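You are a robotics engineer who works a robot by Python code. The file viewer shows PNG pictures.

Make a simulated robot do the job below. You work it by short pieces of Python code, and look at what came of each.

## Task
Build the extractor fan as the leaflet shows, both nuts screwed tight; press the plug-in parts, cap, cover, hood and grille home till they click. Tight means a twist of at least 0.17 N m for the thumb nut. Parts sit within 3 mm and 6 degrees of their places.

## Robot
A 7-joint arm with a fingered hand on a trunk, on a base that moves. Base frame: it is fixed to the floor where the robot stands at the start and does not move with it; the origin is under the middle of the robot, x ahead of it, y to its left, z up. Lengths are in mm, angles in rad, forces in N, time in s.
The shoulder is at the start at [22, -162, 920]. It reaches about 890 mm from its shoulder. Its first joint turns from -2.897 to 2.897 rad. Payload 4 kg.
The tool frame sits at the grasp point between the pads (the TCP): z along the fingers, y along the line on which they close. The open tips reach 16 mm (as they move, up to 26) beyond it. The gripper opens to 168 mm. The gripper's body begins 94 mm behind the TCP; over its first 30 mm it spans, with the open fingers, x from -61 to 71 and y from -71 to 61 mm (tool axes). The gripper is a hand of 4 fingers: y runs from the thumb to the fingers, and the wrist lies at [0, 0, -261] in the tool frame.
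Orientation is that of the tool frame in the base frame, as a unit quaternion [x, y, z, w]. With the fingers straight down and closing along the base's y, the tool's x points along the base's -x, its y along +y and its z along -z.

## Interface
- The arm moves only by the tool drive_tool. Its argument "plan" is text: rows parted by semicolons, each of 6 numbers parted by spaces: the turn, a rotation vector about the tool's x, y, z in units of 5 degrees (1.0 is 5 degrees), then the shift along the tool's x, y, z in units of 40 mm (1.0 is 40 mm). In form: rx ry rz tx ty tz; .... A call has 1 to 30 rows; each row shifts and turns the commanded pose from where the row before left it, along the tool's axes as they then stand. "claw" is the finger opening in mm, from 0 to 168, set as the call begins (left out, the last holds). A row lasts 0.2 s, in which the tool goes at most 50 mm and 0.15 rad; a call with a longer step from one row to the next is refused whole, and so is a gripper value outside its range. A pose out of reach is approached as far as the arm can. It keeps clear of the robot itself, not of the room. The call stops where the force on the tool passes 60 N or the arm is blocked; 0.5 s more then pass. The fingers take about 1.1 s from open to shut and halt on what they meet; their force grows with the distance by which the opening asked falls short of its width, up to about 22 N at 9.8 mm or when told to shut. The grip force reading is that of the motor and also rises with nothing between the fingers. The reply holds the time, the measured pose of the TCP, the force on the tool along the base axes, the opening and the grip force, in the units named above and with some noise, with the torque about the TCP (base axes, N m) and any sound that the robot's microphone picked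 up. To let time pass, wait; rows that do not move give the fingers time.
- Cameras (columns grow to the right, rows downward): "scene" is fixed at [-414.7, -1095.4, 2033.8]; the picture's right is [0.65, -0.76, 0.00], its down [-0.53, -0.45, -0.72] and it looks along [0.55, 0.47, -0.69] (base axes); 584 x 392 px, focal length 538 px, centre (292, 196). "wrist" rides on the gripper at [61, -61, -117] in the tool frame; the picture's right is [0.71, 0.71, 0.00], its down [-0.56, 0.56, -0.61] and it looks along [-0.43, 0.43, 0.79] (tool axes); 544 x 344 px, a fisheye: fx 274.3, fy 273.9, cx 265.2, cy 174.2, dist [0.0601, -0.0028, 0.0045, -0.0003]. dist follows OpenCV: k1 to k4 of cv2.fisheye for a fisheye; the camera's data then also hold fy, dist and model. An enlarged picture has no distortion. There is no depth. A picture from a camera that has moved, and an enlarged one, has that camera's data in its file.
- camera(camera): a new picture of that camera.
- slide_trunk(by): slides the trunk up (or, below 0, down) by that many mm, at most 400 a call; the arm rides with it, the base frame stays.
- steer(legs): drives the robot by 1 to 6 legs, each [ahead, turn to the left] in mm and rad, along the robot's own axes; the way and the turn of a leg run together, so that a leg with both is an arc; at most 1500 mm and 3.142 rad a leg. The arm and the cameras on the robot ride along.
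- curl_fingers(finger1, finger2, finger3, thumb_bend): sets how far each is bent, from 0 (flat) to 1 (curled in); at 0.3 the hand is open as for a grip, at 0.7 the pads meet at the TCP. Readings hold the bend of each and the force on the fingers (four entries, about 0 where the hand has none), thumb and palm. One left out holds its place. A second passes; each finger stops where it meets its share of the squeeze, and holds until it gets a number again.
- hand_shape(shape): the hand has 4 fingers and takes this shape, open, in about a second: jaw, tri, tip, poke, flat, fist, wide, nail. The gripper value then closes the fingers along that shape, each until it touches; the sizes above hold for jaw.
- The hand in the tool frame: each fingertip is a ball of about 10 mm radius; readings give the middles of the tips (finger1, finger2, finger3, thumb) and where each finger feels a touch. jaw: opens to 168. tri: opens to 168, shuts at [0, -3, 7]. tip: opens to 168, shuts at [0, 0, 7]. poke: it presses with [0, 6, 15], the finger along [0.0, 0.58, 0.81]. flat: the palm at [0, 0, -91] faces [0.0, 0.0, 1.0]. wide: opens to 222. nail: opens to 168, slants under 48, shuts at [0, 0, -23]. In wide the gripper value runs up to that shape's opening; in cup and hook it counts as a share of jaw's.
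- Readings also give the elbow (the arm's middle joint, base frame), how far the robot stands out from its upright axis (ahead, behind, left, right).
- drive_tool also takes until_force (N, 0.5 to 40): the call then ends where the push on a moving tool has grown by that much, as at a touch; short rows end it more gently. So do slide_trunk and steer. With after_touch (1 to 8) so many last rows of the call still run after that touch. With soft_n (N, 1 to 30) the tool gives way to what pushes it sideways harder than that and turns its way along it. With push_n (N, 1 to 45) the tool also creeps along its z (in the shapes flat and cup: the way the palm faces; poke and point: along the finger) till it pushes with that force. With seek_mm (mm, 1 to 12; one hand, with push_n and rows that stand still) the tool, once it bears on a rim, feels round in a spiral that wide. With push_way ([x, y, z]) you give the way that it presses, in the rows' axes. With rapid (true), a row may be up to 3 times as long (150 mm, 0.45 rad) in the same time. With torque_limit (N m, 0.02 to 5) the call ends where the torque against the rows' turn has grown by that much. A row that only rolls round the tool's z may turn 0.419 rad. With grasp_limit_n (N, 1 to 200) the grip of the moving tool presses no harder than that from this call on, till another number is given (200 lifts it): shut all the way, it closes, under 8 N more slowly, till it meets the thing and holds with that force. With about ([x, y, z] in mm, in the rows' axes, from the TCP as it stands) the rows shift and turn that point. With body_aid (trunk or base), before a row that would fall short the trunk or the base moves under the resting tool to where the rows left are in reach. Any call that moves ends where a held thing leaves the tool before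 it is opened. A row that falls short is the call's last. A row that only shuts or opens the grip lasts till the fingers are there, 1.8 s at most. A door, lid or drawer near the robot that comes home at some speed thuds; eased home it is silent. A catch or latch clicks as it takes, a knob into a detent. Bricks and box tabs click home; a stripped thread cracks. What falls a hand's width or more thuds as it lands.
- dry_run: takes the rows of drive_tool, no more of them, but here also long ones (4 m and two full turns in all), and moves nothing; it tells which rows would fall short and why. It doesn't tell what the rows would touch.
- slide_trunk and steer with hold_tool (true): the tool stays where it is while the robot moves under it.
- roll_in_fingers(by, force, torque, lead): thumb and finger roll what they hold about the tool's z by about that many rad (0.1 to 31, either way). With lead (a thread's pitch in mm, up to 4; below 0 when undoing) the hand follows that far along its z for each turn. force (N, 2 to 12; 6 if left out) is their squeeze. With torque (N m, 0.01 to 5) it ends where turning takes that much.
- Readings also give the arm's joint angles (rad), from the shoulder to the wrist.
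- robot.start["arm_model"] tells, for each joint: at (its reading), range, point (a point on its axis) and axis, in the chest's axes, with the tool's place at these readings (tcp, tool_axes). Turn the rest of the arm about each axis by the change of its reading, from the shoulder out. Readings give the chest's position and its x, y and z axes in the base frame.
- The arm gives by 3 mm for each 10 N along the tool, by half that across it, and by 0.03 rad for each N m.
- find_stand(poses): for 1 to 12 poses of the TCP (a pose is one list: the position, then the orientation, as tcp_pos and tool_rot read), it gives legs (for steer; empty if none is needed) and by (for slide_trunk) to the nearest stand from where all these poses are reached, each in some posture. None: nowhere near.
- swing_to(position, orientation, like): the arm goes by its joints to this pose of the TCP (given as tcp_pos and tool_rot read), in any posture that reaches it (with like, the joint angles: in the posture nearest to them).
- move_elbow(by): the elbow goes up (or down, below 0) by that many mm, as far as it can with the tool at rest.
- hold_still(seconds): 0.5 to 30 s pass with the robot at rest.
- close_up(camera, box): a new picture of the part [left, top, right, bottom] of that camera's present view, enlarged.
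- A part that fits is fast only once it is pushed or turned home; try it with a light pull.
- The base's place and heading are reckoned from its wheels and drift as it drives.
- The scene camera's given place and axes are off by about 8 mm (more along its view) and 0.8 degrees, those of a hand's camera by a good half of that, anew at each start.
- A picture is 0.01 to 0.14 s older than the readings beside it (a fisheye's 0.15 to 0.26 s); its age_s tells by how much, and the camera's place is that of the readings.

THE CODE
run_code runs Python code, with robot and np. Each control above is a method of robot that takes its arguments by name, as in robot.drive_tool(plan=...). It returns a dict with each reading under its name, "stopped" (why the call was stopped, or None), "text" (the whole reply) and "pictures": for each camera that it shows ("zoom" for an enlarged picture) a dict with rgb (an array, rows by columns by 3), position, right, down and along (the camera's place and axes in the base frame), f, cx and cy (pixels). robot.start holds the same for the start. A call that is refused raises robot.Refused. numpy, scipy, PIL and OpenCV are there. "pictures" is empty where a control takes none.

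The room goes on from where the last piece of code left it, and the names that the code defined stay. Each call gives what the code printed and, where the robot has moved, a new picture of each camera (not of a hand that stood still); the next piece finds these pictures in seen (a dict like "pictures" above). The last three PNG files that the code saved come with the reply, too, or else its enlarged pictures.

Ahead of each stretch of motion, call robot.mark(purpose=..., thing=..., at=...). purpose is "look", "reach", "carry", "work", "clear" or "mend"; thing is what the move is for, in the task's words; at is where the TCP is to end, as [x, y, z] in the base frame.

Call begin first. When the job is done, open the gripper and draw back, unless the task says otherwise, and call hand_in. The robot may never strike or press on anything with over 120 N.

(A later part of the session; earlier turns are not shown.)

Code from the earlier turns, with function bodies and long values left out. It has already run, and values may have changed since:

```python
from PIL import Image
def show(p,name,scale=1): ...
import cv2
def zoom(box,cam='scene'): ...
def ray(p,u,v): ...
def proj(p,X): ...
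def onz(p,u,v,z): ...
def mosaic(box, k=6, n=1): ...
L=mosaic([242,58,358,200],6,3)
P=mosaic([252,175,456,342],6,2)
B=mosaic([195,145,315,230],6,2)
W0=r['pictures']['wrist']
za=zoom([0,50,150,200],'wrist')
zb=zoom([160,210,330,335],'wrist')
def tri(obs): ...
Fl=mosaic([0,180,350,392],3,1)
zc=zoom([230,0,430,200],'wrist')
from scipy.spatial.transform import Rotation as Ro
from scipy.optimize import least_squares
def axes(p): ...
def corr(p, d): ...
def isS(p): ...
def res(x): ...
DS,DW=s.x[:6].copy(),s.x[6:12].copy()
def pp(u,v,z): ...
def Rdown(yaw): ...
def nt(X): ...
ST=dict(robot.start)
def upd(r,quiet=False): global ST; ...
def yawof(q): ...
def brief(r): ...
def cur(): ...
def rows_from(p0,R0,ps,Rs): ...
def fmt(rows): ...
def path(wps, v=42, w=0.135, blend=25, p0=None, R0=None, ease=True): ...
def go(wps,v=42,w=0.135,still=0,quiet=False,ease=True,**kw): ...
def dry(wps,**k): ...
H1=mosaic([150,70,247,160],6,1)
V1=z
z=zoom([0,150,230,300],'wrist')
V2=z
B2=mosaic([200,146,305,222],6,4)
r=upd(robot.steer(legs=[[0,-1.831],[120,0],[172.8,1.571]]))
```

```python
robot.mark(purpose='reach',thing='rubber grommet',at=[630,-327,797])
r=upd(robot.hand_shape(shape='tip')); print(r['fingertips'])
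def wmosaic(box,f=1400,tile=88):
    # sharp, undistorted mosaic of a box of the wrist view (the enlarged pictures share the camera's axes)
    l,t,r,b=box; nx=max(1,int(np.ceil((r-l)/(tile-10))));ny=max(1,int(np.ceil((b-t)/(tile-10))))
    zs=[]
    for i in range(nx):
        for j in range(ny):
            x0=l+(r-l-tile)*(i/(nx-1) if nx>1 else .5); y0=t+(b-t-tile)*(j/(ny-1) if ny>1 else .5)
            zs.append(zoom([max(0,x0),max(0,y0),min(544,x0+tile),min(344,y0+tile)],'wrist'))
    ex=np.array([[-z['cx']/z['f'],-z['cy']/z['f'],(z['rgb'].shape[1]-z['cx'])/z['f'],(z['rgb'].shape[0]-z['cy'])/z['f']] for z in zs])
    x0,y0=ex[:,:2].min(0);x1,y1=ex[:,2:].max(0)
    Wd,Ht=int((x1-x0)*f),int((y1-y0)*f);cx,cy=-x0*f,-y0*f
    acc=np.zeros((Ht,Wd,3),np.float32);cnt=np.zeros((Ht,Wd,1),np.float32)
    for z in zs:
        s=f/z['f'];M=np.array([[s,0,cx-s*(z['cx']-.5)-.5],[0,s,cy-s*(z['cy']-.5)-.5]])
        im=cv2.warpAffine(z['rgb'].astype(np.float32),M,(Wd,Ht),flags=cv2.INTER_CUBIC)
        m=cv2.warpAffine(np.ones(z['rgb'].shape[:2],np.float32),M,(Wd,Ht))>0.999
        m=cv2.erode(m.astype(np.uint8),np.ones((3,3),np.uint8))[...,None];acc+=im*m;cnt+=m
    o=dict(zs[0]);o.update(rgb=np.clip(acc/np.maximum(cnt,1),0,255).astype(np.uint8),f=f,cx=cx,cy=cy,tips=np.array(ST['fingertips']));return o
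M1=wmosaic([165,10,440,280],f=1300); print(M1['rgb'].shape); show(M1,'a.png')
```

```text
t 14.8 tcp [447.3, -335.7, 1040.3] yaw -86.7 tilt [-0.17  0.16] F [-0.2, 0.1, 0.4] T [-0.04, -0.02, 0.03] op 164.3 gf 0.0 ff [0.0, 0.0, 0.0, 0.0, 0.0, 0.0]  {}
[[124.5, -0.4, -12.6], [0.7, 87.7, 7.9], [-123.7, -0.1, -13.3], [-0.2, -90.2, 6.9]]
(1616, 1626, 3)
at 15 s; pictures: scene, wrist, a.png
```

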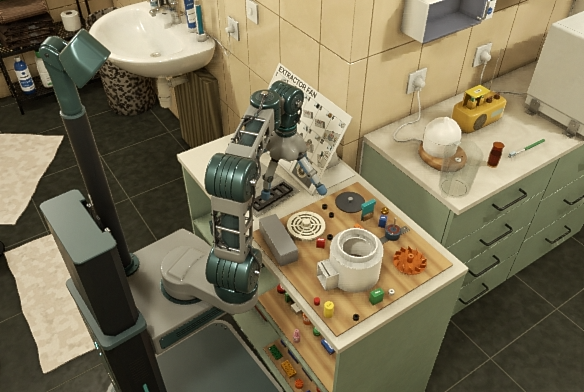

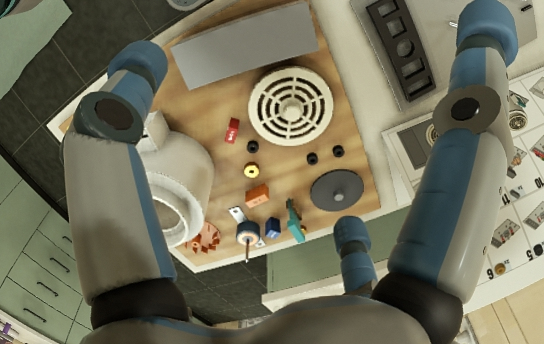

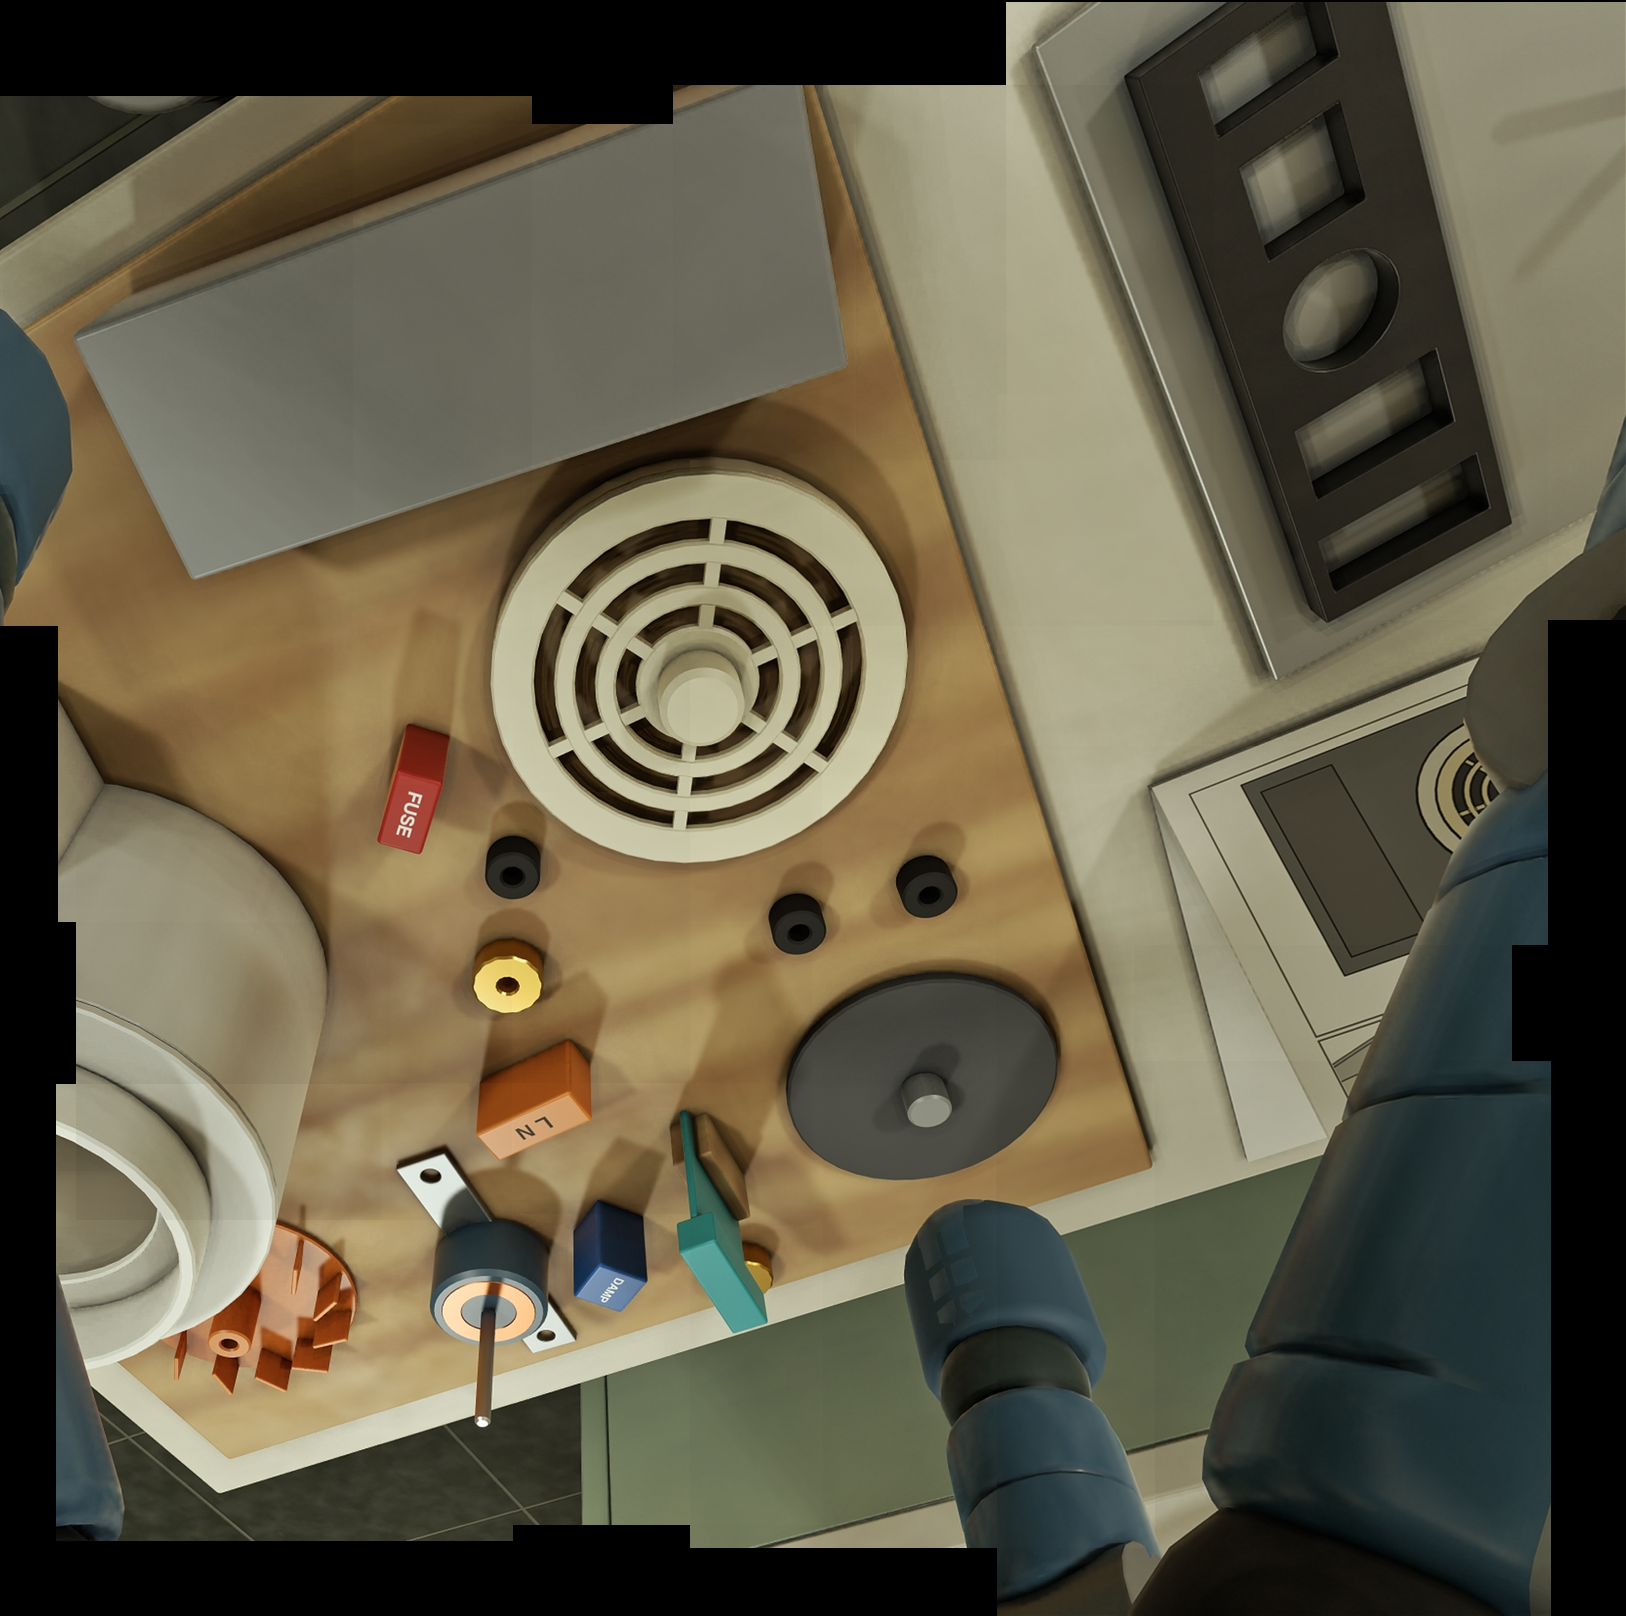

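```python
VIEW={'P':(P,'S',1.25),'B':(B,'S',1.5),'B2':(B2,'S',2),'Fl':(Fl,'S',1.4),'L':(L,'S',1.5),'za':(za,'A',2),'zb':(zb,'A',2),'zc':(zc,'A',2),'V1':(V1,'A',2),'V2':(V2,'A',2),'M1':(M1,'W',1)}
OBS=[]
def add(view,**pts):
    for k,(u,v) in pts.items(): OBS.append((k,view,u/VIEW[view][2],v/VIEW[view][2]))
add('M1',pc1=(1037,47),pc2=(1276,679),stFR=(1328,622),stFL=(1511,524),stNR=(1141,79),bc3=(1151,1166),bc2=(230,1458),cov=(75,340),cov2=(195,579),cov3=(847,366),g4=(513,875),g3=(798,932),g2=(929,894),mh1=(546,1335),shaft=(483,1421),fk=(929,1110),gk=(700,706),hub=(229,1343),sh1=(767,1322),sh2=(734,1333),sh3=(681,1250),sh4=(714,1240))
add('P',bc1=(635,1210),bc2=(1507,673),bc3=(794,51),g1=(780,1060),g2=(545,230),g3=(596,292),g4=(586,458),cov=(215,603),cov2=(343,561),cov3=(178,291),cov4=(52,327),fk=(739,179),gk=(407,345),shaft=(1076,320),hub=(1192,605),mh1=(1153,401),sh1=(912,178),sh2=(931,196),sh3=(838,241),sh4=(820,222),cap=(487,935),capac=(578,976))
add('B2',pc1=(686,852),pc2=(1196,538),pc3=(562,69),pc4=(62,339),s1=(656,359),s2=(418,177),stNR=(698,767),stFR=(1117,510),stFL=(1001,424))
add('V1',pc4=(883,145),pc3=(982,598),pc2=(311,799),s1=(495,623),s2=(809,523),stFR=(322,786),stFL=(428,752),g2=(77,895),fk=(94,1024))
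add('V2',cap=(247,351),capac=(139,406),g1=(214,447),bc1=(90,346))
add('zb',pc1=(548,352),pc3=(637,757),pc4=(940,643),s1=(565,657),s2=(718,750),cov=(262,35),cov2=(91,94),cov3=(359,410),cov4=(509,372))
add('za',bc1=(705,165),bc2=(20,795),g1=(557,362))
add('Fl',fa=(1067,868),fb=(855,545),fc=(683,288),led=(771,821),sc1=(907,738),sc2=(646,497))
add('zc',fa=(168,482),fb=(362,833),fc=(497,1078),led=(497,483),sc1=(336,577),sc2=(592,875))
def planar(p,a):
    Rz=Ro.from_euler('z',a[2]).as_matrix(); c=np.array([500,-300,0.]); q=dict(p)
    q.update(position=Rz@(p['position']-c)+c+[a[0],a[1],0],right=Rz@p['right'],down=Rz@p['down'],along=Rz@p['along']); return q
TAB=np.zeros(3)
def cal(p,kind=None,ds=None,dw=None,ab=None):
    ds=DS if ds is None else ds; dw=DW if dw is None else dw; ab=TAB if ab is None else ab
    if kind is None: kind='S' if isS(p) else 'W'
    if kind=='S': return planar(corr(p,ds),ab)
    if kind=='A': return planar(corr(p,dw),ab)
    return corr(p,dw)
SAMEZ=[('bc1','bc2','bc3'),('pc1','pc2','pc3','pc4'),('s1','s2'),('g1','g2','g3','g4'),('cov','cov2','cov3','cov4'),('sh1','sh2','sh3','sh4'),('stFR','stFL','stNR'),('sc1','sc2')]
X={}; EXTRA=[]
def ba(verbose=True):
    global DS,DW,TAB,X,COV
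    names=sorted({o[0] for o in OBS}); ix={k:i for i,k in enumerate(names)}
    X0=np.array([X[k] if k in X else tri([(cal(VIEW[v][0],VIEW[v][1]),a,b) for kk,v,a,b in OBS if kk==k])[0] for k in names])
    byv={v:[o for o in OBS if o[1]==v] for v in VIEW}; byv={v:o for v,o in byv.items() if o}
    poses=sorted({tuple(VIEW[v][0]['position']) for v in byv if VIEW[v][1]!='S'})
    def res(x,det=False):
        ds,dw,ab=x[:6],x[6:12],x[12:15];Xs=x[15:15+3*len(names)].reshape(-1,3);dp=x[15+3*len(names):].reshape(-1,6);r=[];D=[]
        for v,os in byv.items():
            p,kind,sc=VIEW[v];q=cal(p,kind,ds,dw,ab)
            if kind!='S': q=corr(q,dp[poses.index(tuple(p['position']))])
            e=(proj(q,Xs[[ix[o[0]] for o in os]])-np.array([o[2:] for o in os]))*sc/1.5; r.append(e.ravel()); D+=[(v,o[0],ee) for o,ee in zip(os,e)]
        r.append(ds/[8,8,15,.012,.012,.012]);r.append(dw/[4,4,6,.008,.008,.008]);r.append(ab/[20,20,.03])
        r.append((dp/[.1,.1,.1,.0003,.0003,.0003]).ravel())
        r.append([Xs[ix[k],2]/1.5 for k in('fa','fb','fc')])
        for g in SAMEZ:
            z=np.array([Xs[ix[k],2] for k in g if k in ix]); r.append((z-z.mean())/.2)
        for fn in EXTRA: r.append(np.atleast_1d(fn(lambda k:Xs[ix[k]],dw)))
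        return D if det else np.concatenate(r)
    s=least_squares(res,np.r_[DS,DW,TAB,X0.ravel(),np.zeros(6*len(poses))],x_scale='jac',loss='soft_l1')
    DS,DW,TAB=s.x[:6],s.x[6:12],s.x[12:15]; X.update(zip(names,s.x[15:15+3*len(names)].reshape(-1,3)))
    sd=np.sqrt(np.diag(np.linalg.inv(s.jac.T@s.jac)))
    print('cost',s.cost,'DS',DS[:3],np.degrees(DS[3:]),'DW',DW[:3],np.degrees(DW[3:]),'+-',sd[6:9],np.degrees(sd[9:12]),'TAB',TAB[:2],np.degrees(TAB[2]))
    print('bad',[(v,k,e*1.5) for v,k,e in res(s.x,True) if np.abs(e).max()>2])
    if verbose:
        for k in names: print(k,X[k],sd[15+3*ix[k]:18+3*ix[k]],end=' | ')
ba()
```

```text
cost 29.96162273698272 DS [-8.36 -8.91 10.38] [ 0.84  0.08 -0.34] DW [-5.14 -2.97 -5.58] [0.16 0.06 0.26] +- [3.16 3.46 6.42] [0.06 0.21 0.27] TAB [-0.37 -3.94] -0.1290997201371273
bad [('P', 'cov2', array([ 1.85, -3.09])), ('P', 'cov4', array([0.55, 3.38]))]
bc1 [ 267.28 -666.88  790.43] [2.11 1.77 5.49] | bc2 [ 689.   -784.04  790.53] [1.55 1.2  5.49] | bc3 [ 808.38 -353.4   790.47] [3.37 3.55 5.49] | cap [ 314.9 -562.7  808.8] [2.07 2.03 5.54] | capac [ 306.27 -609.69  835.35] [1.99 1.84 5.58] | cov [ 347.67 -401.28  842.44] [2.51 2.84 5.56] | cov2 [ 398.89 -423.75  842.5 ] [2.24 2.62 5.56] | cov3 [ 466.92 -276.4   842.46] [2.91 3.6  5.56] | cov4 [ 415.65 -252.53  842.45] [3.47 4.03 5.56] | fa [ 299.6  -291.37   -0.05] [4.33 3.17 1.49] | fb [419.28 134.38   0.02] [6.2  5.23 1.5 ] | fc [536.91 558.53  -0.05] [8.42 7.64 1.5 ] | fk [ 703.15 -396.22  811.21] [2.64 3.   5.55] | g1 [ 344.45 -674.55  803.42] [1.61 1.34 5.49] | g2 [ 628.52 -346.58  803.41] [2.68 3.2  5.49] | g3 [ 611.83 -387.4   803.45] [2.41 2.89 5.49] | g4 [ 531.83 -442.95  803.45] [1.98 2.43 5.49] | gk [ 517.98 -356.94  823.29] [2.57 3.05 5.72] | hub [ 611.88 -680.35  820.52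] [1.15 1.14 5.54] | led [  79.38 -168.07  249.73] [4.95 5.55 8.08] | mh1 [ 719.39 -600.63  796.03] [1.97 1.88 5.54] | pc1 [ 455.39 -204.39  788.79] [3.32 4.14 5.53] | pc2 [ 642.44 -228.54  788.83] [3.29 4.04 5.53] | pc3 [678.91  56.89 788.83] [5.   6.18 5.53] | pc4 [491.4   80.16 788.76] [5.01 6.23 5.53] | s1 [564.17 -93.72 830.84] [3.99 4.96 5.58] | s2 [578.24  14.86 830.86] [4.64 5.77 5.58] | sc1 [ 207.53 -200.94  254.42] [4.59 5.15 8.66] | sc2 [222.93 174.11 254.43] [6.42 8.36 8.66] | sh1 [ 705.79 -479.26  861.18] [2.27 2.48 5.56] | sh2 [ 702.28 -491.59  861.2 ] [2.2  2.4  5.56] | sh3 [ 654.36 -477.58  861.21] [2.07 2.37 5.56] | sh4 [ 658.13 -465.91  861.24] [2.14 2.45 5.56] | shaft [ 667.08 -583.41  873.97] [1.69 1.77 5.61] | stFL [ 633.45 -163.03  800.38] [3.66 4.5  5.52] | stFR [ 627.4  -211.69  800.35] [3.36 4.14 5.52] | stNR [ 473.82 -192.15  800.32] [3.39 4.22 5.52] |
at 15 s; pictures: none, as the robot has not moved
```

```python
H1c=corr(H1,DS); Tp=np.array([397.5,-1.3,1039.9]); Rt=Rdown(-75)
def onplane(p,u,v,p0,n):
    d=ray(p,u,v); return p['position']+d*((p0-p['position'])@n)/(d@n)
for u,v in [(640,548),(785,722),(882,842),(935,895)]: print(Rt.inv().apply(onplane(H1c,u/2,v/2,Tp,Rt.apply([0,1,0]))-Tp))
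robot.mark(purpose='reach',thing='rubber grommet',at=[628.5,-346.6,807])
wp=[([600,-350,930],Rdown(-52)),([628.5,-346.6,865],Rdown(-48))]
dry(wp)
r=go(wp,claw=29); print(r['fingertips'],r['joint angles'])
M2=wmosaic([170,60,380,280],f=1100); show(M2,'a.png')
```

```text
[-49.52   0.   -99.39]
[-85.88   0.   -59.57]
[-110.52   -0.    -31.34]
[-124.49   -0.    -19.74]
8 every row is in reach
fingertips at the last pose, as now bent (base frame): [[546.0, -255.0, 877.0], [695.0, -287.0, 856.0], [712.0, -439.0, 877.0], [561.0, -408.0, 857.0]]
t 16.9 tcp [628.5, -345.5, 863.7] yaw -48.1 tilt [0.15 0.06] F [-0.6, 0.1, -0.4] T [0.01, -0.03, 0.0] op 32.1 gf 2.6 ff [0.0, 0.0, 0.1, 0.0, 0.1, 0.0]  {"joints allow a turn about the tool's z of": [3.491, -2.443]}
[[124.5, -0.4, -12.6], [-0.3, 27.0, 6.9], [-123.7, -0.1, -13.3], [-0.3, -26.1, 6.3]] [1.281, -1.656, 0.826, 0.965, -0.002, 1.351, -0.562]
at 17 s; pictures: scene, wrist, a.png
```

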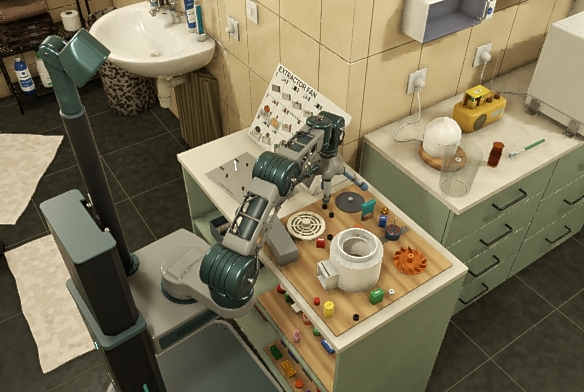

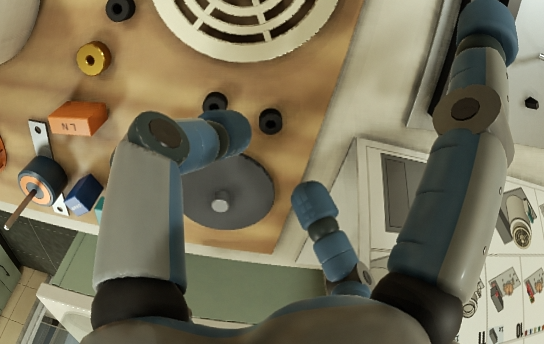

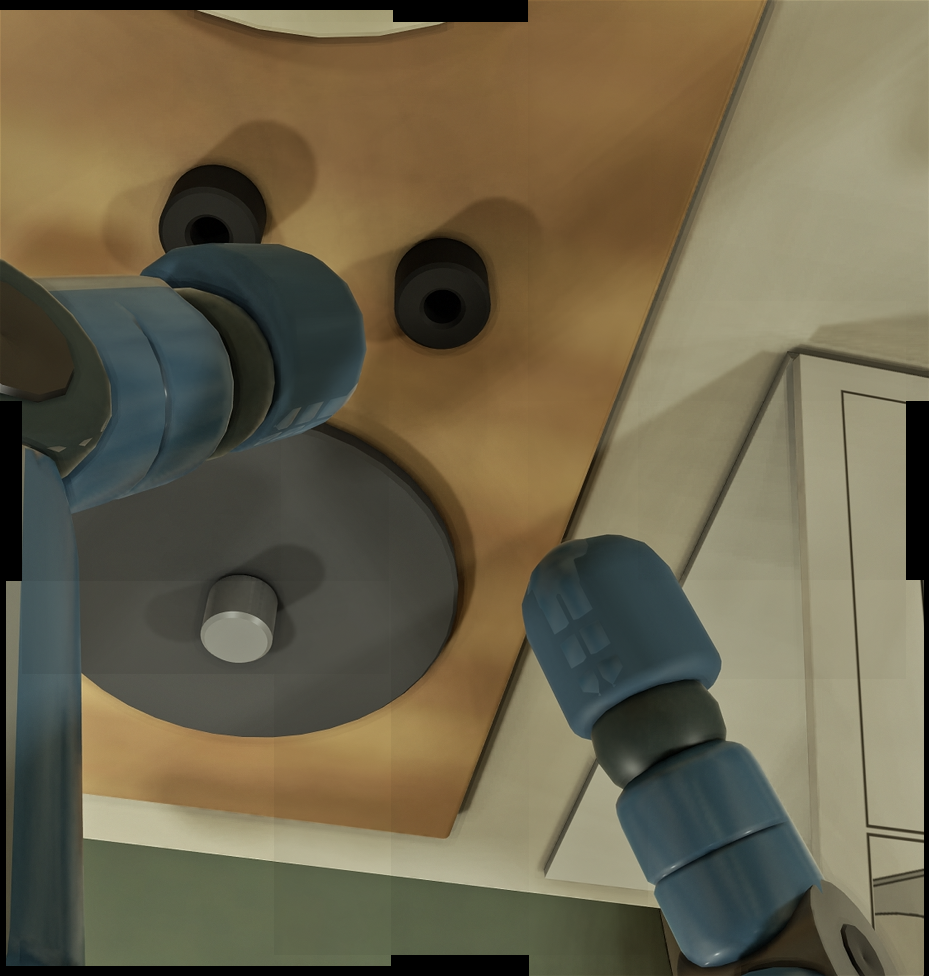

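```python
M2b=wmosaic([0,0,140,240],f=700); print(M2b['rgb'].shape); show(M2b,'b.png')
```

```text
(1060, 752, 3)
at 17 s; pictures: b.png
```

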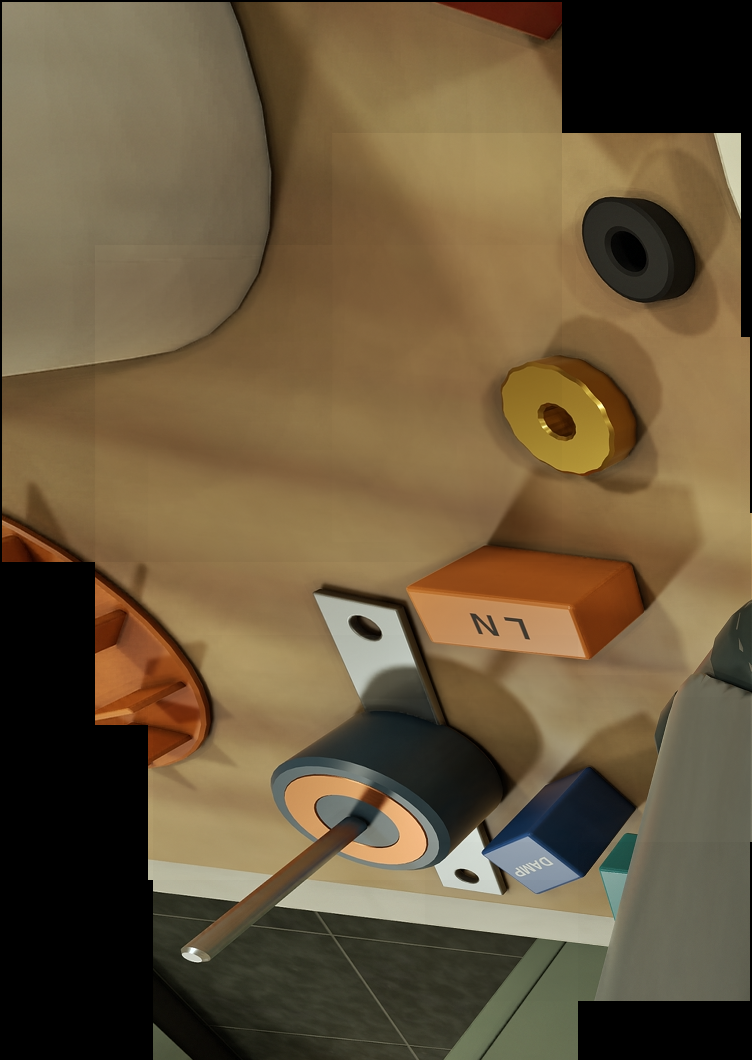

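```python
VIEW.update(M2=(M2,'W',1),M2b=(M2b,'W',1))
add('M2',g2=(442,306),g3=(209,232),fk=(237,641),bc3=(449,837))
add('M2b',g4=(626,250),n2=(556,421),mh2=(365,627),mh1=(466,876),shaft=(194,956),te1=(407,589),te2=(572,607),te3=(587,659),te4=(432,642),da1=(484,853),da2=(531,835),da3=(583,876),da4=(538,894))
add('M1',n2=(507,985),mh2=(430,1175),te1=(478,1133),te2=(571,1093),te3=(591,1119),te4=(499,1159),da1=(575,1289),da2=(603,1264),da3=(647,1283),da4=(622,1311))
add('P',da1=(957,332),da2=(967,299),da3=(1016,307),da4=(1007,341),te2=(763,378),te3=(790,365))
SAMEZ+= [('mh1','mh2'),('te1','te2','te3','te4'),('da1','da2','da3','da4')]
ba()
```

```text
cost 158.1088667504771 DS [-10.72 -10.12   2.39] [ 0.8   0.16 -0.28] DW [-3.18 -2.63 -7.75] [ 0.25 -0.02  0.31] +- [0.61 3.39 4.38] [0.05 0.05 0.07] TAB [ 0.19 -2.25] -0.13126033015505562
bad [('P', 'cov2', array([ 1.63, -3.3 ])), ('P', 'cov4', array([0.37, 3.21])), ('P', 'da1', array([37.02, 11.36])), ('P', 'da2', array([-11.47,  30.59])), ('P', 'da3', array([-46.15,  -8.42])), ('P', 'da4', array([  3.35, -30.42])), ('V1', 'g2', array([-4.17, -0.24])), ('M1', 'cov2', array([ 0.43, -3.37])), ('M2b', 'da1', array([ 0.86, -4.19])), ('M2b', 'da3', array([-2.29,  4.03]))]
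bc1 [ 266.19 -666.24  790.14] [0.91 0.84 5.58] | bc2 [ 689.74 -784.74  790.21] [0.95 0.68 5.58] | bc3 [ 809.47 -351.91  790.12] [1.34 0.55 5.58] | cap [ 314.05 -561.7   808.68] [0.81 0.93 5.62] | capac [ 305.33 -608.88  835.37] [0.85 0.94 5.62] | cov [ 347.27 -399.5   842.41] [0.49 0.64 5.59] | cov2 [ 398.68 -422.07  842.47] [0.57 0.69 5.59] | cov3 [ 467.34 -274.14  842.41] [0.58 0.57 5.59] | cov4 [ 415.75 -250.13  842.41] [1.57 1.44 5.6 ] | da1 [ 677.62 -544.18  826.83] [1.3  1.47 5.67] | da2 [ 674.06 -527.33  826.64] [1.39 1.39 5.67] | da3 [ 693.58 -521.65  826.51] [1.45 1.3  5.67] | da4 [ 698.54 -538.72  826.7 ] [1.42 1.4  5.66] | fa [ 297.59 -290.86   -0.12] [1.92 2.08 1.5 ] | fb [418.01 135.26   0.01] [2.56 3.68 1.5 ] | fc [536.36 559.64  -0.09] [3.41 5.39 1.5 ] | fk [ 704.76 -395.01  810.85] [0.91 0.51 5.6 ] | g1 [ 343.78 -674.08  803.18] [0.87 0.74 5.57] | g2 [ 629.39 -345.41  803.14] [0.64 0.54 5.57] | g3 [ 612.45 -386.    803.2 ] [0.58 0.5  5.57] | g4 [ 532.4  -441.83  803.2 ] [0.47 0.56 5.56] | gk [ 518.6  -355.21  822.91] [1.   0.7  5.77] | hub [ 612.42 -680.33  820.07] [0.82 0.76 5.6 ] | led [  77.7  -165.41  247.24] [1.26 3.15 7.92] | mh1 [ 720.68 -600.56  794.66] [0.75 0.74 5.57] | mh2 [ 615.79 -566.39  794.62] [0.68 1.03 5.58] | n2 [ 563.5  -474.33  802.52] [0.65 1.25 5.76] | pc1 [ 456.   -201.57  787.91] [0.68 0.68 5.61] | pc2 [ 644.   -226.27  787.96] [0.86 0.59 5.61] | pc3 [681.05  60.51 787.94] [1.36 0.91 5.61] | pc4 [492.67  84.24 787.86] [1.27 1.01 5.61] | s1 [565.47 -90.72 830.31] [1.03 0.8  5.61] | s2 [579.8   18.39 830.31] [1.24 0.88 5.61] | sc1 [ 206.41 -198.56  251.76] [1.93 3.23 8.46] | sc2 [222.43 177.92 251.76] [2.32 5.6  8.46] | sh1 [ 707.1  -478.39  860.91] [0.84 0.67 5.55] | sh2 [ 703.55 -490.78  860.93] [0.83 0.68 5.55] | sh3 [ 655.45 -476.64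  860.94] [0.8  0.67 5.55] | sh4 [ 659.27 -464.91  860.98] [0.81 0.67 5.55] | shaft [ 668.35 -582.95  873.17] [0.62 0.7  5.55] | stFL [ 634.97 -160.41  799.75] [0.96 0.64 5.59] | stFR [ 628.81 -209.33  799.73] [0.85 0.59 5.59] | stNR [ 474.5  -189.33  799.69] [0.72 0.69 5.59] | te1 [ 595.21 -518.    821.16] [0.58 0.75 5.56] | te2 [ 602.58 -479.79  821.2 ] [0.59 0.59 5.56] | te3 [ 617.   -483.34  821.15] [0.59 0.59 5.56] | te4 [ 609.67 -521.19  821.15] [0.62 0.78 5.56] |
at 17 s; pictures: none, as the robot has not moved
```

```python
OBS[:]=[o for o in OBS if not(o[1]=='P' and o[0].startswith('da'))]
add('P',da2=(957,332),da3=(967,299),da4=(1016,307),da1=(1007,341))
for k in ('da1','da2','da3','da4'): X.pop(k)
ba(False)
# nominal camera in the tool frame, from the start picture
A0=Rdown(0).inv().as_matrix()@axes(W0); C0=Rdown(0).inv().apply(W0['position']-np.array([127.5,-448.0,1037.6])); print(A0,C0)
def toolpose(p):
    Rm=axes(p)@A0.T; Rr=Ro.from_matrix(Rm); return p['position']-Rr.apply(C0),Rr
print(toolpose(M2)[0],toolpose(M1)[0],toolpose(V1)[0])
def circ(c,r,n=72,Rr=None):
    a=np.linspace(0,2*np.pi,n,endpoint=False); d=np.stack([r*np.cos(a),r*np.sin(a),0*a],1)
    return np.asarray(c)+(d if Rr is None else Rr.apply(d))
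def draw(p,curves,name,box=None,scale=1,pts=(),gamma=1.0,q=None):
    q=q or cal(p); im=(255*(p['rgb']/255.)**gamma).astype(np.uint8)
    if box is None: box=(0,0,im.shape[1],im.shape[0])
    l,t,r,b=[int(v) for v in box]; l=max(l,0);t=max(t,0); im=cv2.resize(im[t:b,l:r],None,fx=scale,fy=scale,interpolation=cv2.INTER_CUBIC)
    cols=[(255,0,0),(0,255,0),(0,200,255),(255,0,255),(255,255,0)]
    for i,c in enumerate(curves):
        uv=(proj(q,c)-[l,t])*scale-.5
        if len(c)>12:
            for u in uv: cv2.circle(im,tuple((u*16).astype(int)),12,cols[i%5],-1,cv2.LINE_AA,4)
        else: cv2.polylines(im,[(uv*16).astype(np.int32)],True,cols[i%5],1,cv2.LINE_AA,4)
    for i,c in enumerate(pts):
        u=(proj(q,c)-[l,t])*scale-.5; cv2.drawMarker(im,tuple(np.round(u).astype(int)),cols[i%5],cv2.MARKER_CROSS,9,1)
    if name: Image.fromarray(im).save(name)
    return im
def ballsil(q,c,r=10):
    d=c-q['position'];Rr=Ro.align_vectors([d],[[0,0,1]])[0]; return circ(c,r,48,Rr)
tp,Rr=toolpose(M2); q=cal(M2)
draw(M2,[ballsil(q,tp+Rr.apply(t)) for t in M2['tips'][[1,3]]]+[circ(X['g2'],9),circ(X['g2']-[0,0,12],9),circ(X['g2'],3.5)],'a.png',(100,130,800,800),1.5,gamma=.7)
```

```text
cost 47.8551483697765 DS [-10.41 -10.1    2.69] [ 0.8   0.15 -0.25] DW [-3.19 -2.6  -7.64] [ 0.25 -0.02  0.32] +- [0.61 3.38 4.37] [0.05 0.05 0.07] TAB [ 0.24 -2.22] -0.15095334374189073
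bad [('P', 'cov2', array([ 1.56, -3.42])), ('P', 'cov4', array([0.32, 3.16])), ('P', 'da4', array([-0.03,  3.85])), ('P', 'da1', array([-3.05,  3.26])), ('V1', 'g2', array([-4.04, -0.23])), ('M1', 'cov2', array([ 0.44, -3.6 ])), ('M1', 'da1', array([1.11, 4.85])), ('M1', 'da3', array([-0.1 , -3.18]))]
[[ 0.71 -0.56 -0.44]
 [ 0.71  0.56  0.44]
 [-0.   -0.62  0.79]] [  61.2  -61.6 -116.8]
[ 628.13 -346.59  865.01] [ 448.   -336.63 1041.51] [ 400.22   -2.1  1039.33]
at 17 s; pictures: a.png
```

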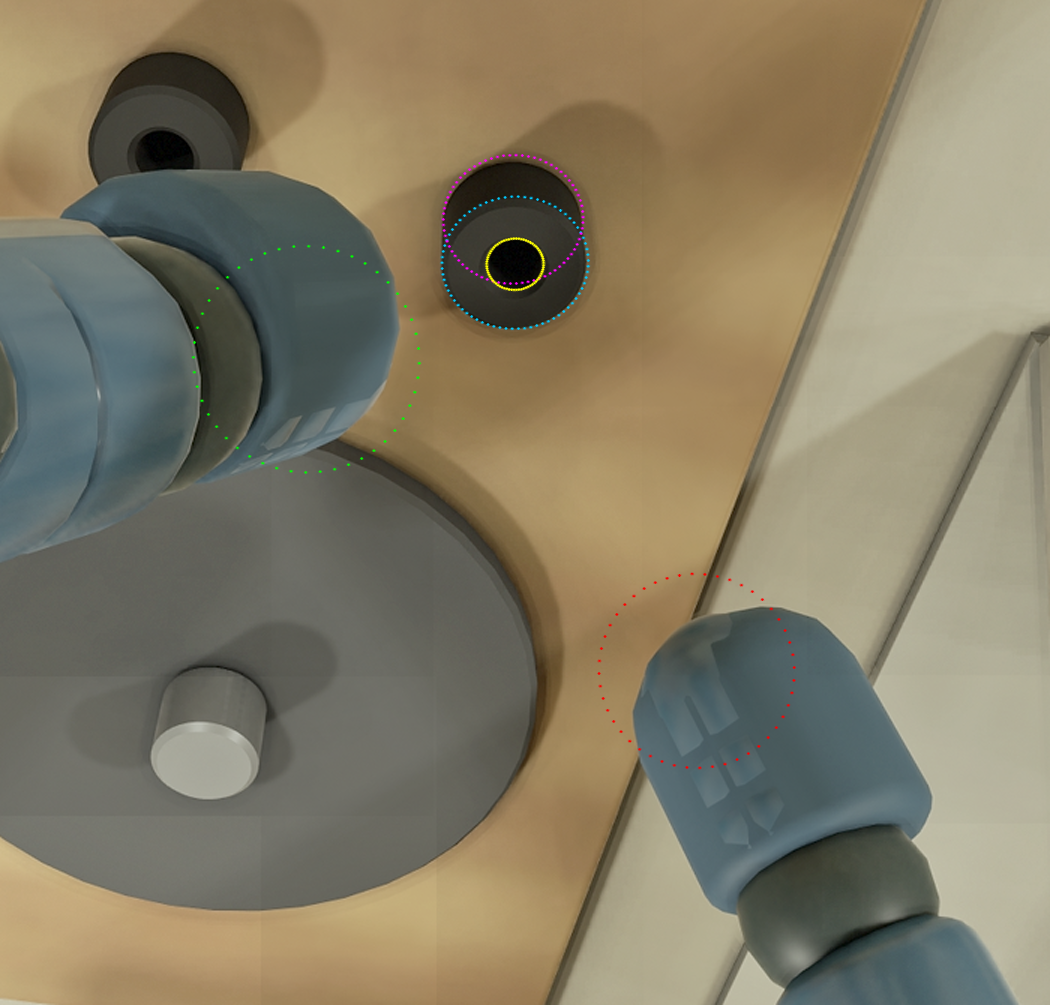

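```python
def yt(Rr): 
    Rm=Rr.as_matrix(); return round(yawof(Rr.as_quat()),2),np.degrees(Rm[:2,2])
for nm,p in [('V1',V1),('M1',M1),('M2',M2),('M2b',M2b),('seen',seen['wrist']),('drive',r['pictures'].get('wrist'))]:
    if p: print(nm,p['position'],toolpose(p)[0],yt(toolpose(p)[1]))
r=upd(robot.hold_still(seconds=0.5)); print(r['tool_rot'],r['fingertips'])
p=robot.camera(camera='wrist')['pictures']['wrist']; print(p['position'],toolpose(p)[0],yt(toolpose(p)[1]))
p=zoom([200,100,300,200],'wrist'); print(p['position'],toolpose(p)[0],yt(toolpose(p)[1]))
```

```text
V1 [ 325.3   40.8 1156.5] [ 400.22   -2.1  1039.33] (np.float64(-74.85), array([-0.26,  0.04]))
M1 [ 383.4 -279.4 1158.7] [ 448.   -336.63 1041.51] (np.float64(-86.69), array([-0.21,  0.15]))
M2 [ 541.4 -342.1  981.8] [ 628.13 -346.59  865.01] (np.float64(-48.17), array([0.01, 0.01]))
M2b [ 541.4 -342.1  981.8] [ 628.13 -346.59  865.01] (np.float64(-48.17), array([0.01, 0.01]))
seen [ 541.4 -342.1  981.8] [ 628.13 -346.59  865.01] (np.float64(-48.17), array([0.01, 0.01]))
t 17.4 tcp [628.4, -345.2, 863.8] yaw -48.1 tilt [ 0.1  -0.05] F [-0.3, 0.9, -0.7] T [0.02, -0.01, 0.0] op 27.5 gf 0.1 ff [0.0, 0.0, 0.0, 0.0, 0.1, 0.0]  {'mean force': [-0.24, 0.01, 0.51]}
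[0.407, 0.913, 0.0, 0.001] [[124.7, 0.0, -12.9], [0.0, 23.6, 7.5], [-123.7, -0.1, -13.3], [-0.1, -22.7, 6.9]]
[ 541.5 -341.8  982. ] [ 628.17 -346.31  865.17] (np.float64(-48.17), array([-0.02,  0.01]))
[ 541.5 -341.8  982. ] [ 628.17 -346.31  865.17] (np.float64(-48.17), array([-0.02,  0.01]))
at 17 s; pictures: scene, wrist, 138_zoom.png
```

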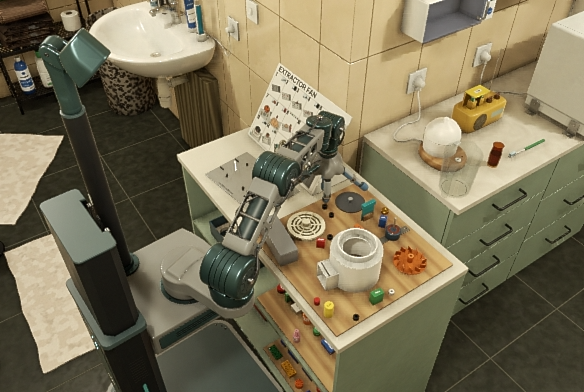

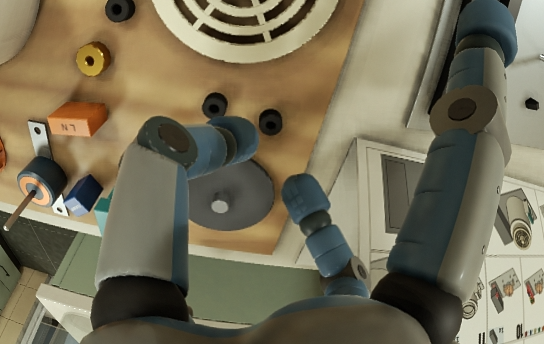

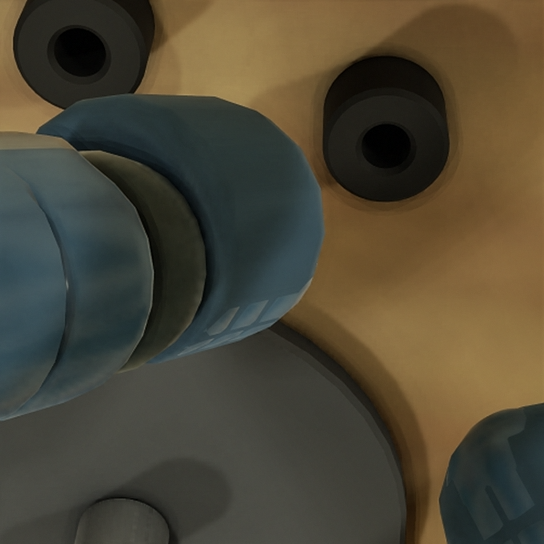

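```python
OFF=np.zeros(3)
def sync():
    global OFF
    p=robot.camera(camera='wrist')['pictures']['wrist']; tp,Rr=toolpose(p); OFF=tp-np.array(ST['tcp_pos']); return tp,Rr
def cur(): return np.array(ST['tcp_pos'],float)+OFF,Ro.from_quat(ST['tool_rot'])
def mid():
    t=np.array(ST['fingertips']); return (t[1]+t[3])/2
def down(d,step=2.,**kw):
    p0,R0=cur(); n=int(np.ceil(abs(d)/step)); ps=[p0-[0,0,d*(i+1)/n] for i in range(n)]
    return upd(robot.drive_tool(plan=fmt(rows_from(p0,R0,ps,[R0]*n)+[np.zeros(6)]*kw.pop('still',0)),**kw))
print(sync()[0],OFF)
Rg=Rdown(-48); tgt=X['g2']-Rg.apply(mid()*[1,1,0])
r=go([([tgt[0],tgt[1],819],Rg)],v=25)
r=down(22,1.5,until_force=3)
print(sync()[0],OFF,r['fingertips'])
M3=wmosaic([170,60,380,280],f=1100); show(M3,'a.png')
```

```text
[ 628.17 -346.31  865.17] [-0.23 -1.11  1.37]
t 18.7 tcp [628.8, -347.2, 817.9] yaw -48.1 tilt [ 0.1  -0.05] F [0.2, 0.8, 0.5] T [0.01, 0.0, 0.02] op 28.3 gf 0.0 ff [0.0, 0.0, 0.0, 0.0, 0.1, 0.0]  {"joints allow a turn about the tool's z of": [3.491, -2.443]}
t 21.3 tcp [630.6, -345.5, 805.8] yaw -48.1 tilt [ 0.1  -0.05] F [0.1, 0.1, 0.4] T [0.02, 0.01, 0.01] op 28.6 gf 0.1 ff [0.0, 0.6, 0.0, 0.0, 0.1, 0.0] STOP: stopped in row 11: the force on the tool changed by as much as was asked; the commanded pose now lies on the row's line, as far along as the tool got {'touch': [None, [0.2, 25.3, 18.7], None, None], "joints allow a turn about the tool's z of": [3.491, -2.443], 'stopped in row 11': "the force on the tool changed by as much as was asked; the commanded pose now lies on the row's line, as far along as the tool got"}
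[ 630.01 -346.79  806.43] [-0.59 -1.29  0.63] [[124.7, 0.0, -12.9], [0.0, 23.6, 7.5], [-124.5, 0.6, -12.9], [0.1, -23.7, 6.4]]
at 21 s; pictures: scene, wrist, a.png
```

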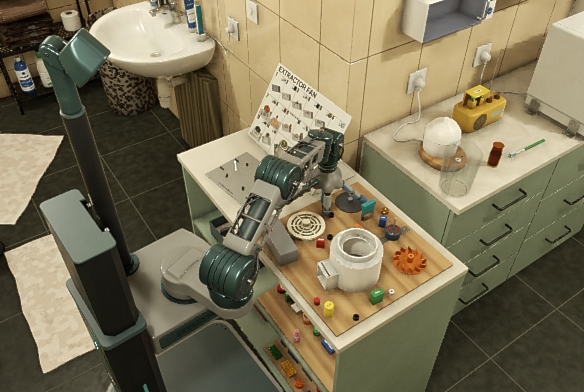

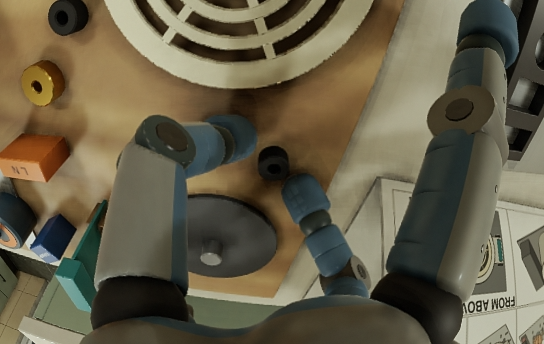

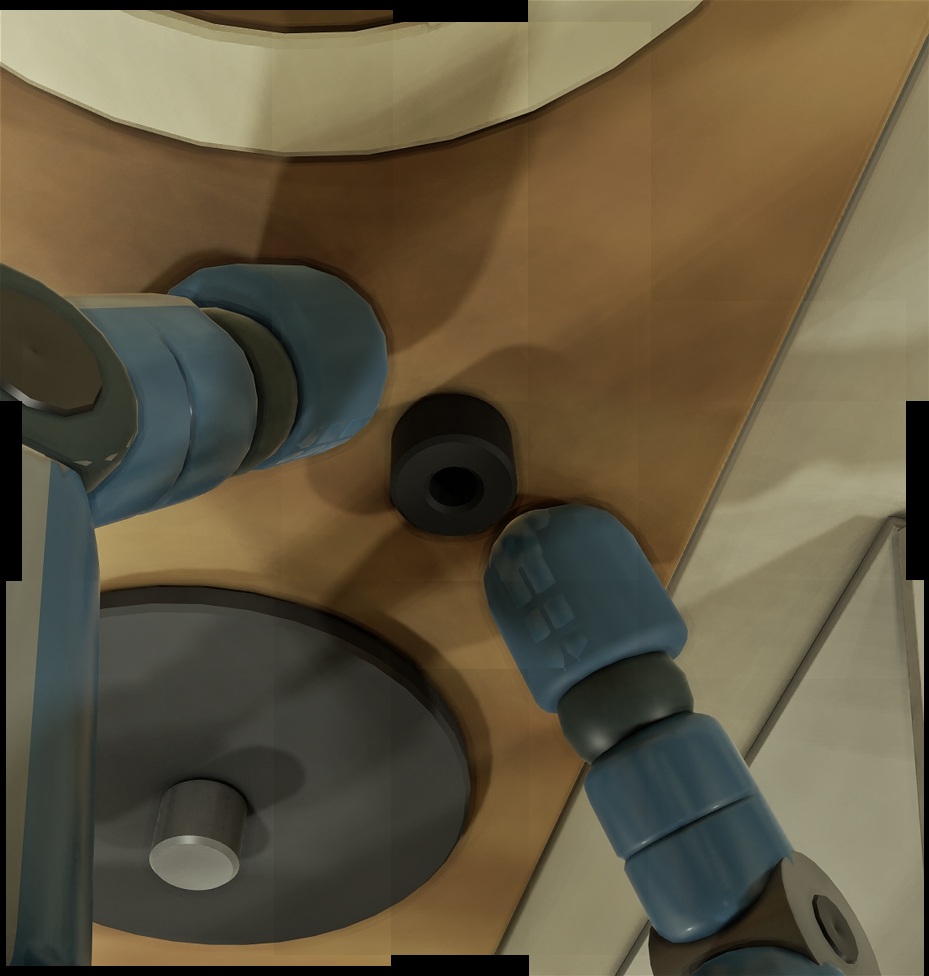

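```python
VIEW.update(M3=(M3,'W',1)); add('M3',g2=(456,486),fk=(194,865))
EXTRA.append(lambda g,dw:(g('bc3')[2]-787.7)/.3)
ba(False)
for k in ('g2','g3','s1','s2','pc1','fk'): print(k,X[k])
from scipy.ndimage import map_coordinates,gaussian_filter
def edgefit(p,model,x0,free,search=(8,4,2.5),q=None,sig=1.0,ch=None,verbose=True,gamma=.6):
    # model(x) -> list of (points, tangents-as-neighbour points, polarity); fits the free entries of x to picture edges
    q=q or cal(p); im=(p['rgb']/255.)**gamma; im=np.stack([gaussian_filter(im[...,c],sig) for c in range(3)],-1); x=np.array(x0,float)
    for sr in search:
        Pt,Pn=model(x); uv=proj(q,Pt); tn=proj(q,Pn)-uv; tn/=np.linalg.norm(tn,axis=1)[:,None]; nr=np.stack([tn[:,1],-tn[:,0]],1)
        s=np.arange(-sr,sr+.01,.25); pos=uv[:,None]+nr[:,None]*s[None,:,None]-.5
        g=np.stack([map_coordinates(im[...,c],[pos[...,1]+.5*nr[:,1:2],pos[...,0]+.5*nr[:,0:1]],order=1)-map_coordinates(im[...,c],[pos[...,1]-.5*nr[:,1:2],pos[...,0]-.5*nr[:,0:1]],order=1) for c in range(3)],-1)
        g=np.linalg.norm(g,axis=-1); k=g.argmax(1); ok=(k>0)&(k<len(s)-1)&(g.max(1)>.004)
        kk=np.clip(k,1,len(s)-2); i=np.arange(len(k)); a,b,c=g[i,kk-1],g[i,kk],g[i,kk+1]; off=s[kk]+.25*np.clip(.5*(a-c)/(a-2*b+c-1e-12),-1,1)
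        E=uv+nr*off[:,None]
        def res(y):
            xx=x.copy();xx[free]=y; return (((proj(q,model(xx)[0])-E)*nr).sum(1))[ok]
        so=least_squares(res,x[free],loss='cauchy',f_scale=.6); x[free]=so.x
    e=res(x[free])
    if verbose: print('edges',ok.sum(),'/',len(ok),'inl',(abs(e)<1).sum(),'med',np.median(abs(e)).round(2),x)
    return x
def arc(c,r,a0=0,a1=360,n=60,Rr=None):
    a=np.radians(np.linspace(a0,a1,n,endpoint=(a1-a0)<360)); f=lambda a:np.stack([r*np.cos(a),r*np.sin(a),0*a],1)
    d,e=f(a),f(a+.01)
    if Rr is not None: d,e=Rr.apply(d),Rr.apply(e)
    return np.asarray(c)+d,np.asarray(c)+e
def join(*a): return np.concatenate([k[0] for k in a]),np.concatenate([k[1] for k in a])
def camaz(p,c): d=cal(p)['position']-c; return np.degrees(np.arctan2(d[1],d[0]))
def near(p,c,half=110):
    u=proj(cal(p),c); return (u[0]-half,u[1]-half,u[0]+half,u[1]+half)
Z3=zoom([230,120,318,208],'wrist')
az=camaz(Z3,X['g2'])
# x: cx cy ztop r_out r_hole_top
def gm(x): return join(arc([x[0],x[1],x[2]-.8],x[3],az+110,az+250),arc([x[0],x[1],787.7],x[3],az-70,az+70))
x=edgefit(Z3,gm,[*X['g2'],9],[0,1,2,3],search=(12,6,3))
draw(Z3,[gm(x)[0],circ(x[:3],4),circ(x[:3],8)],'a.png',near(Z3,X['g2'],150),3,gamma=.5)
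tp,Rr=toolpose(Z3); print(Rr.inv().apply(x[:3]-tp),Rr.inv().apply(X['g2']-tp))
```

```text
cost 48.70328376233489 DS [-10.07  -8.36   4.26] [ 0.8   0.14 -0.26] DW [-3.37 -3.9  -5.95] [ 0.26 -0.    0.32] +- [0.58 0.75 0.7 ] [0.05 0.05 0.07] TAB [ 0.19 -2.23] -0.15272169877317496
bad [('P', 'cov2', array([ 1.53, -3.44])), ('P', 'cov4', array([0.32, 3.17])), ('P', 'da4', array([-0.03,  3.82])), ('P', 'da1', array([-3.06,  3.22])), ('V1', 'g2', array([-3.72, -0.53])), ('M1', 'cov2', array([ 0.44, -3.59])), ('M1', 'da1', array([1.1 , 4.85])), ('M1', 'da3', array([-0.13, -3.19])), ('M2', 'g2', array([ 3.01, -0.7 ]))]
g2 [ 629.39 -345.26  800.74]
g3 [ 612.54 -386.13  800.82]
s1 [565.56 -90.81 828.04]
s2 [579.96  18.3  828.04]
pc1 [ 456.   -201.62  785.64]
fk [ 704.74 -395.09  808.68]
edges 109 / 120 inl 94 med 0.17 [ 631.13 -345.44  799.28    9.13]
[0.23 1.74 7.16] [1.54 0.57 5.69]
at 21 s; pictures: a.png
```

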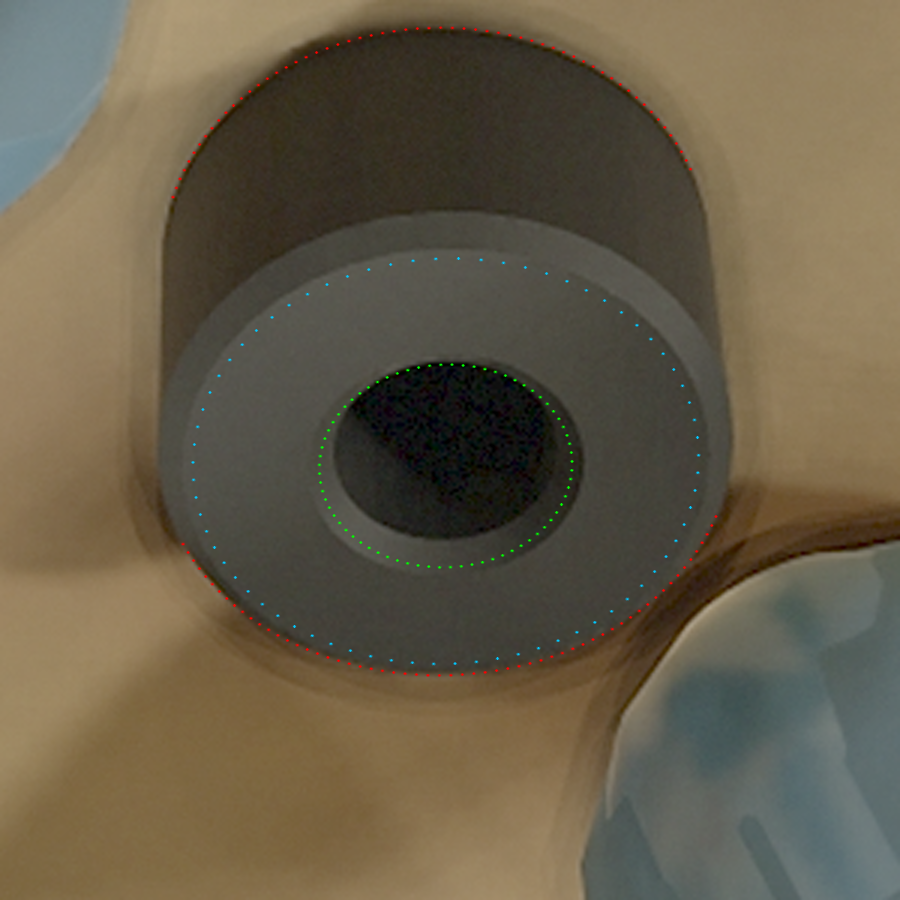

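```python
Z0='0 0 0 0 0 0'
r=upd(robot.drive_tool(plan=Z0,claw=0,grasp_limit_n=6,push_n=2)); print(r['fingertips'])
robot.mark(purpose='carry',thing='rubber grommet',at=[565.5,-91,805])
sync(); p0,R0=cur()
r=go([(p0+[0,0,24],R0)],v=9); print(r['fingertips']); sync()
Z4=zoom([230,120,318,208],'wrist'); draw(Z4,[],'a.png',None,2,gamma=.55)
```

```text
t 22.4 tcp [629.4, -345.9, 805.9] yaw -48.1 tilt [0.15 0.06] F [0.9, 1.1, 2.9] T [0.0, -0.01, -0.04] op 14.2 gf 5.9 ff [0.0, 6.7, 0.0, 0.0, 5.4, 0.1]  {'touch': [None, [-0.1, 10.8, 8.5], None, [-0.2, -9.7, 7.3]], "joints allow a turn about the tool's z of": [3.491, -2.443]}
[[122.0, 0.3, -10.6], [0.2, 15.2, 7.0], [-121.3, 0.2, -10.4], [0.0, -16.0, 6.0]]
t 23.9 tcp [629.3, -346.5, 829.2] yaw -48.1 tilt [ 0.1  -0.05] F [-0.7, 0.2, 0.8] T [0.01, 0.01, 0.01] op 12.9 gf 5.8 ff [0.0, 6.4, 0.1, 0.1, 6.4, 0.1]  {'touch': [None, [0.1, 8.5, 6.7], None, [-0.5, -8.0, 7.2]], "joints allow a turn about the tool's z of": [3.491, -2.443]}
[[108.5, 0.0, 0.1], [-0.7, 15.8, 6.2], [-107.5, -0.2, 0.0], [-0.3, -15.0, 6.2]]
at 24 s; pictures: scene, wrist, a.png
```

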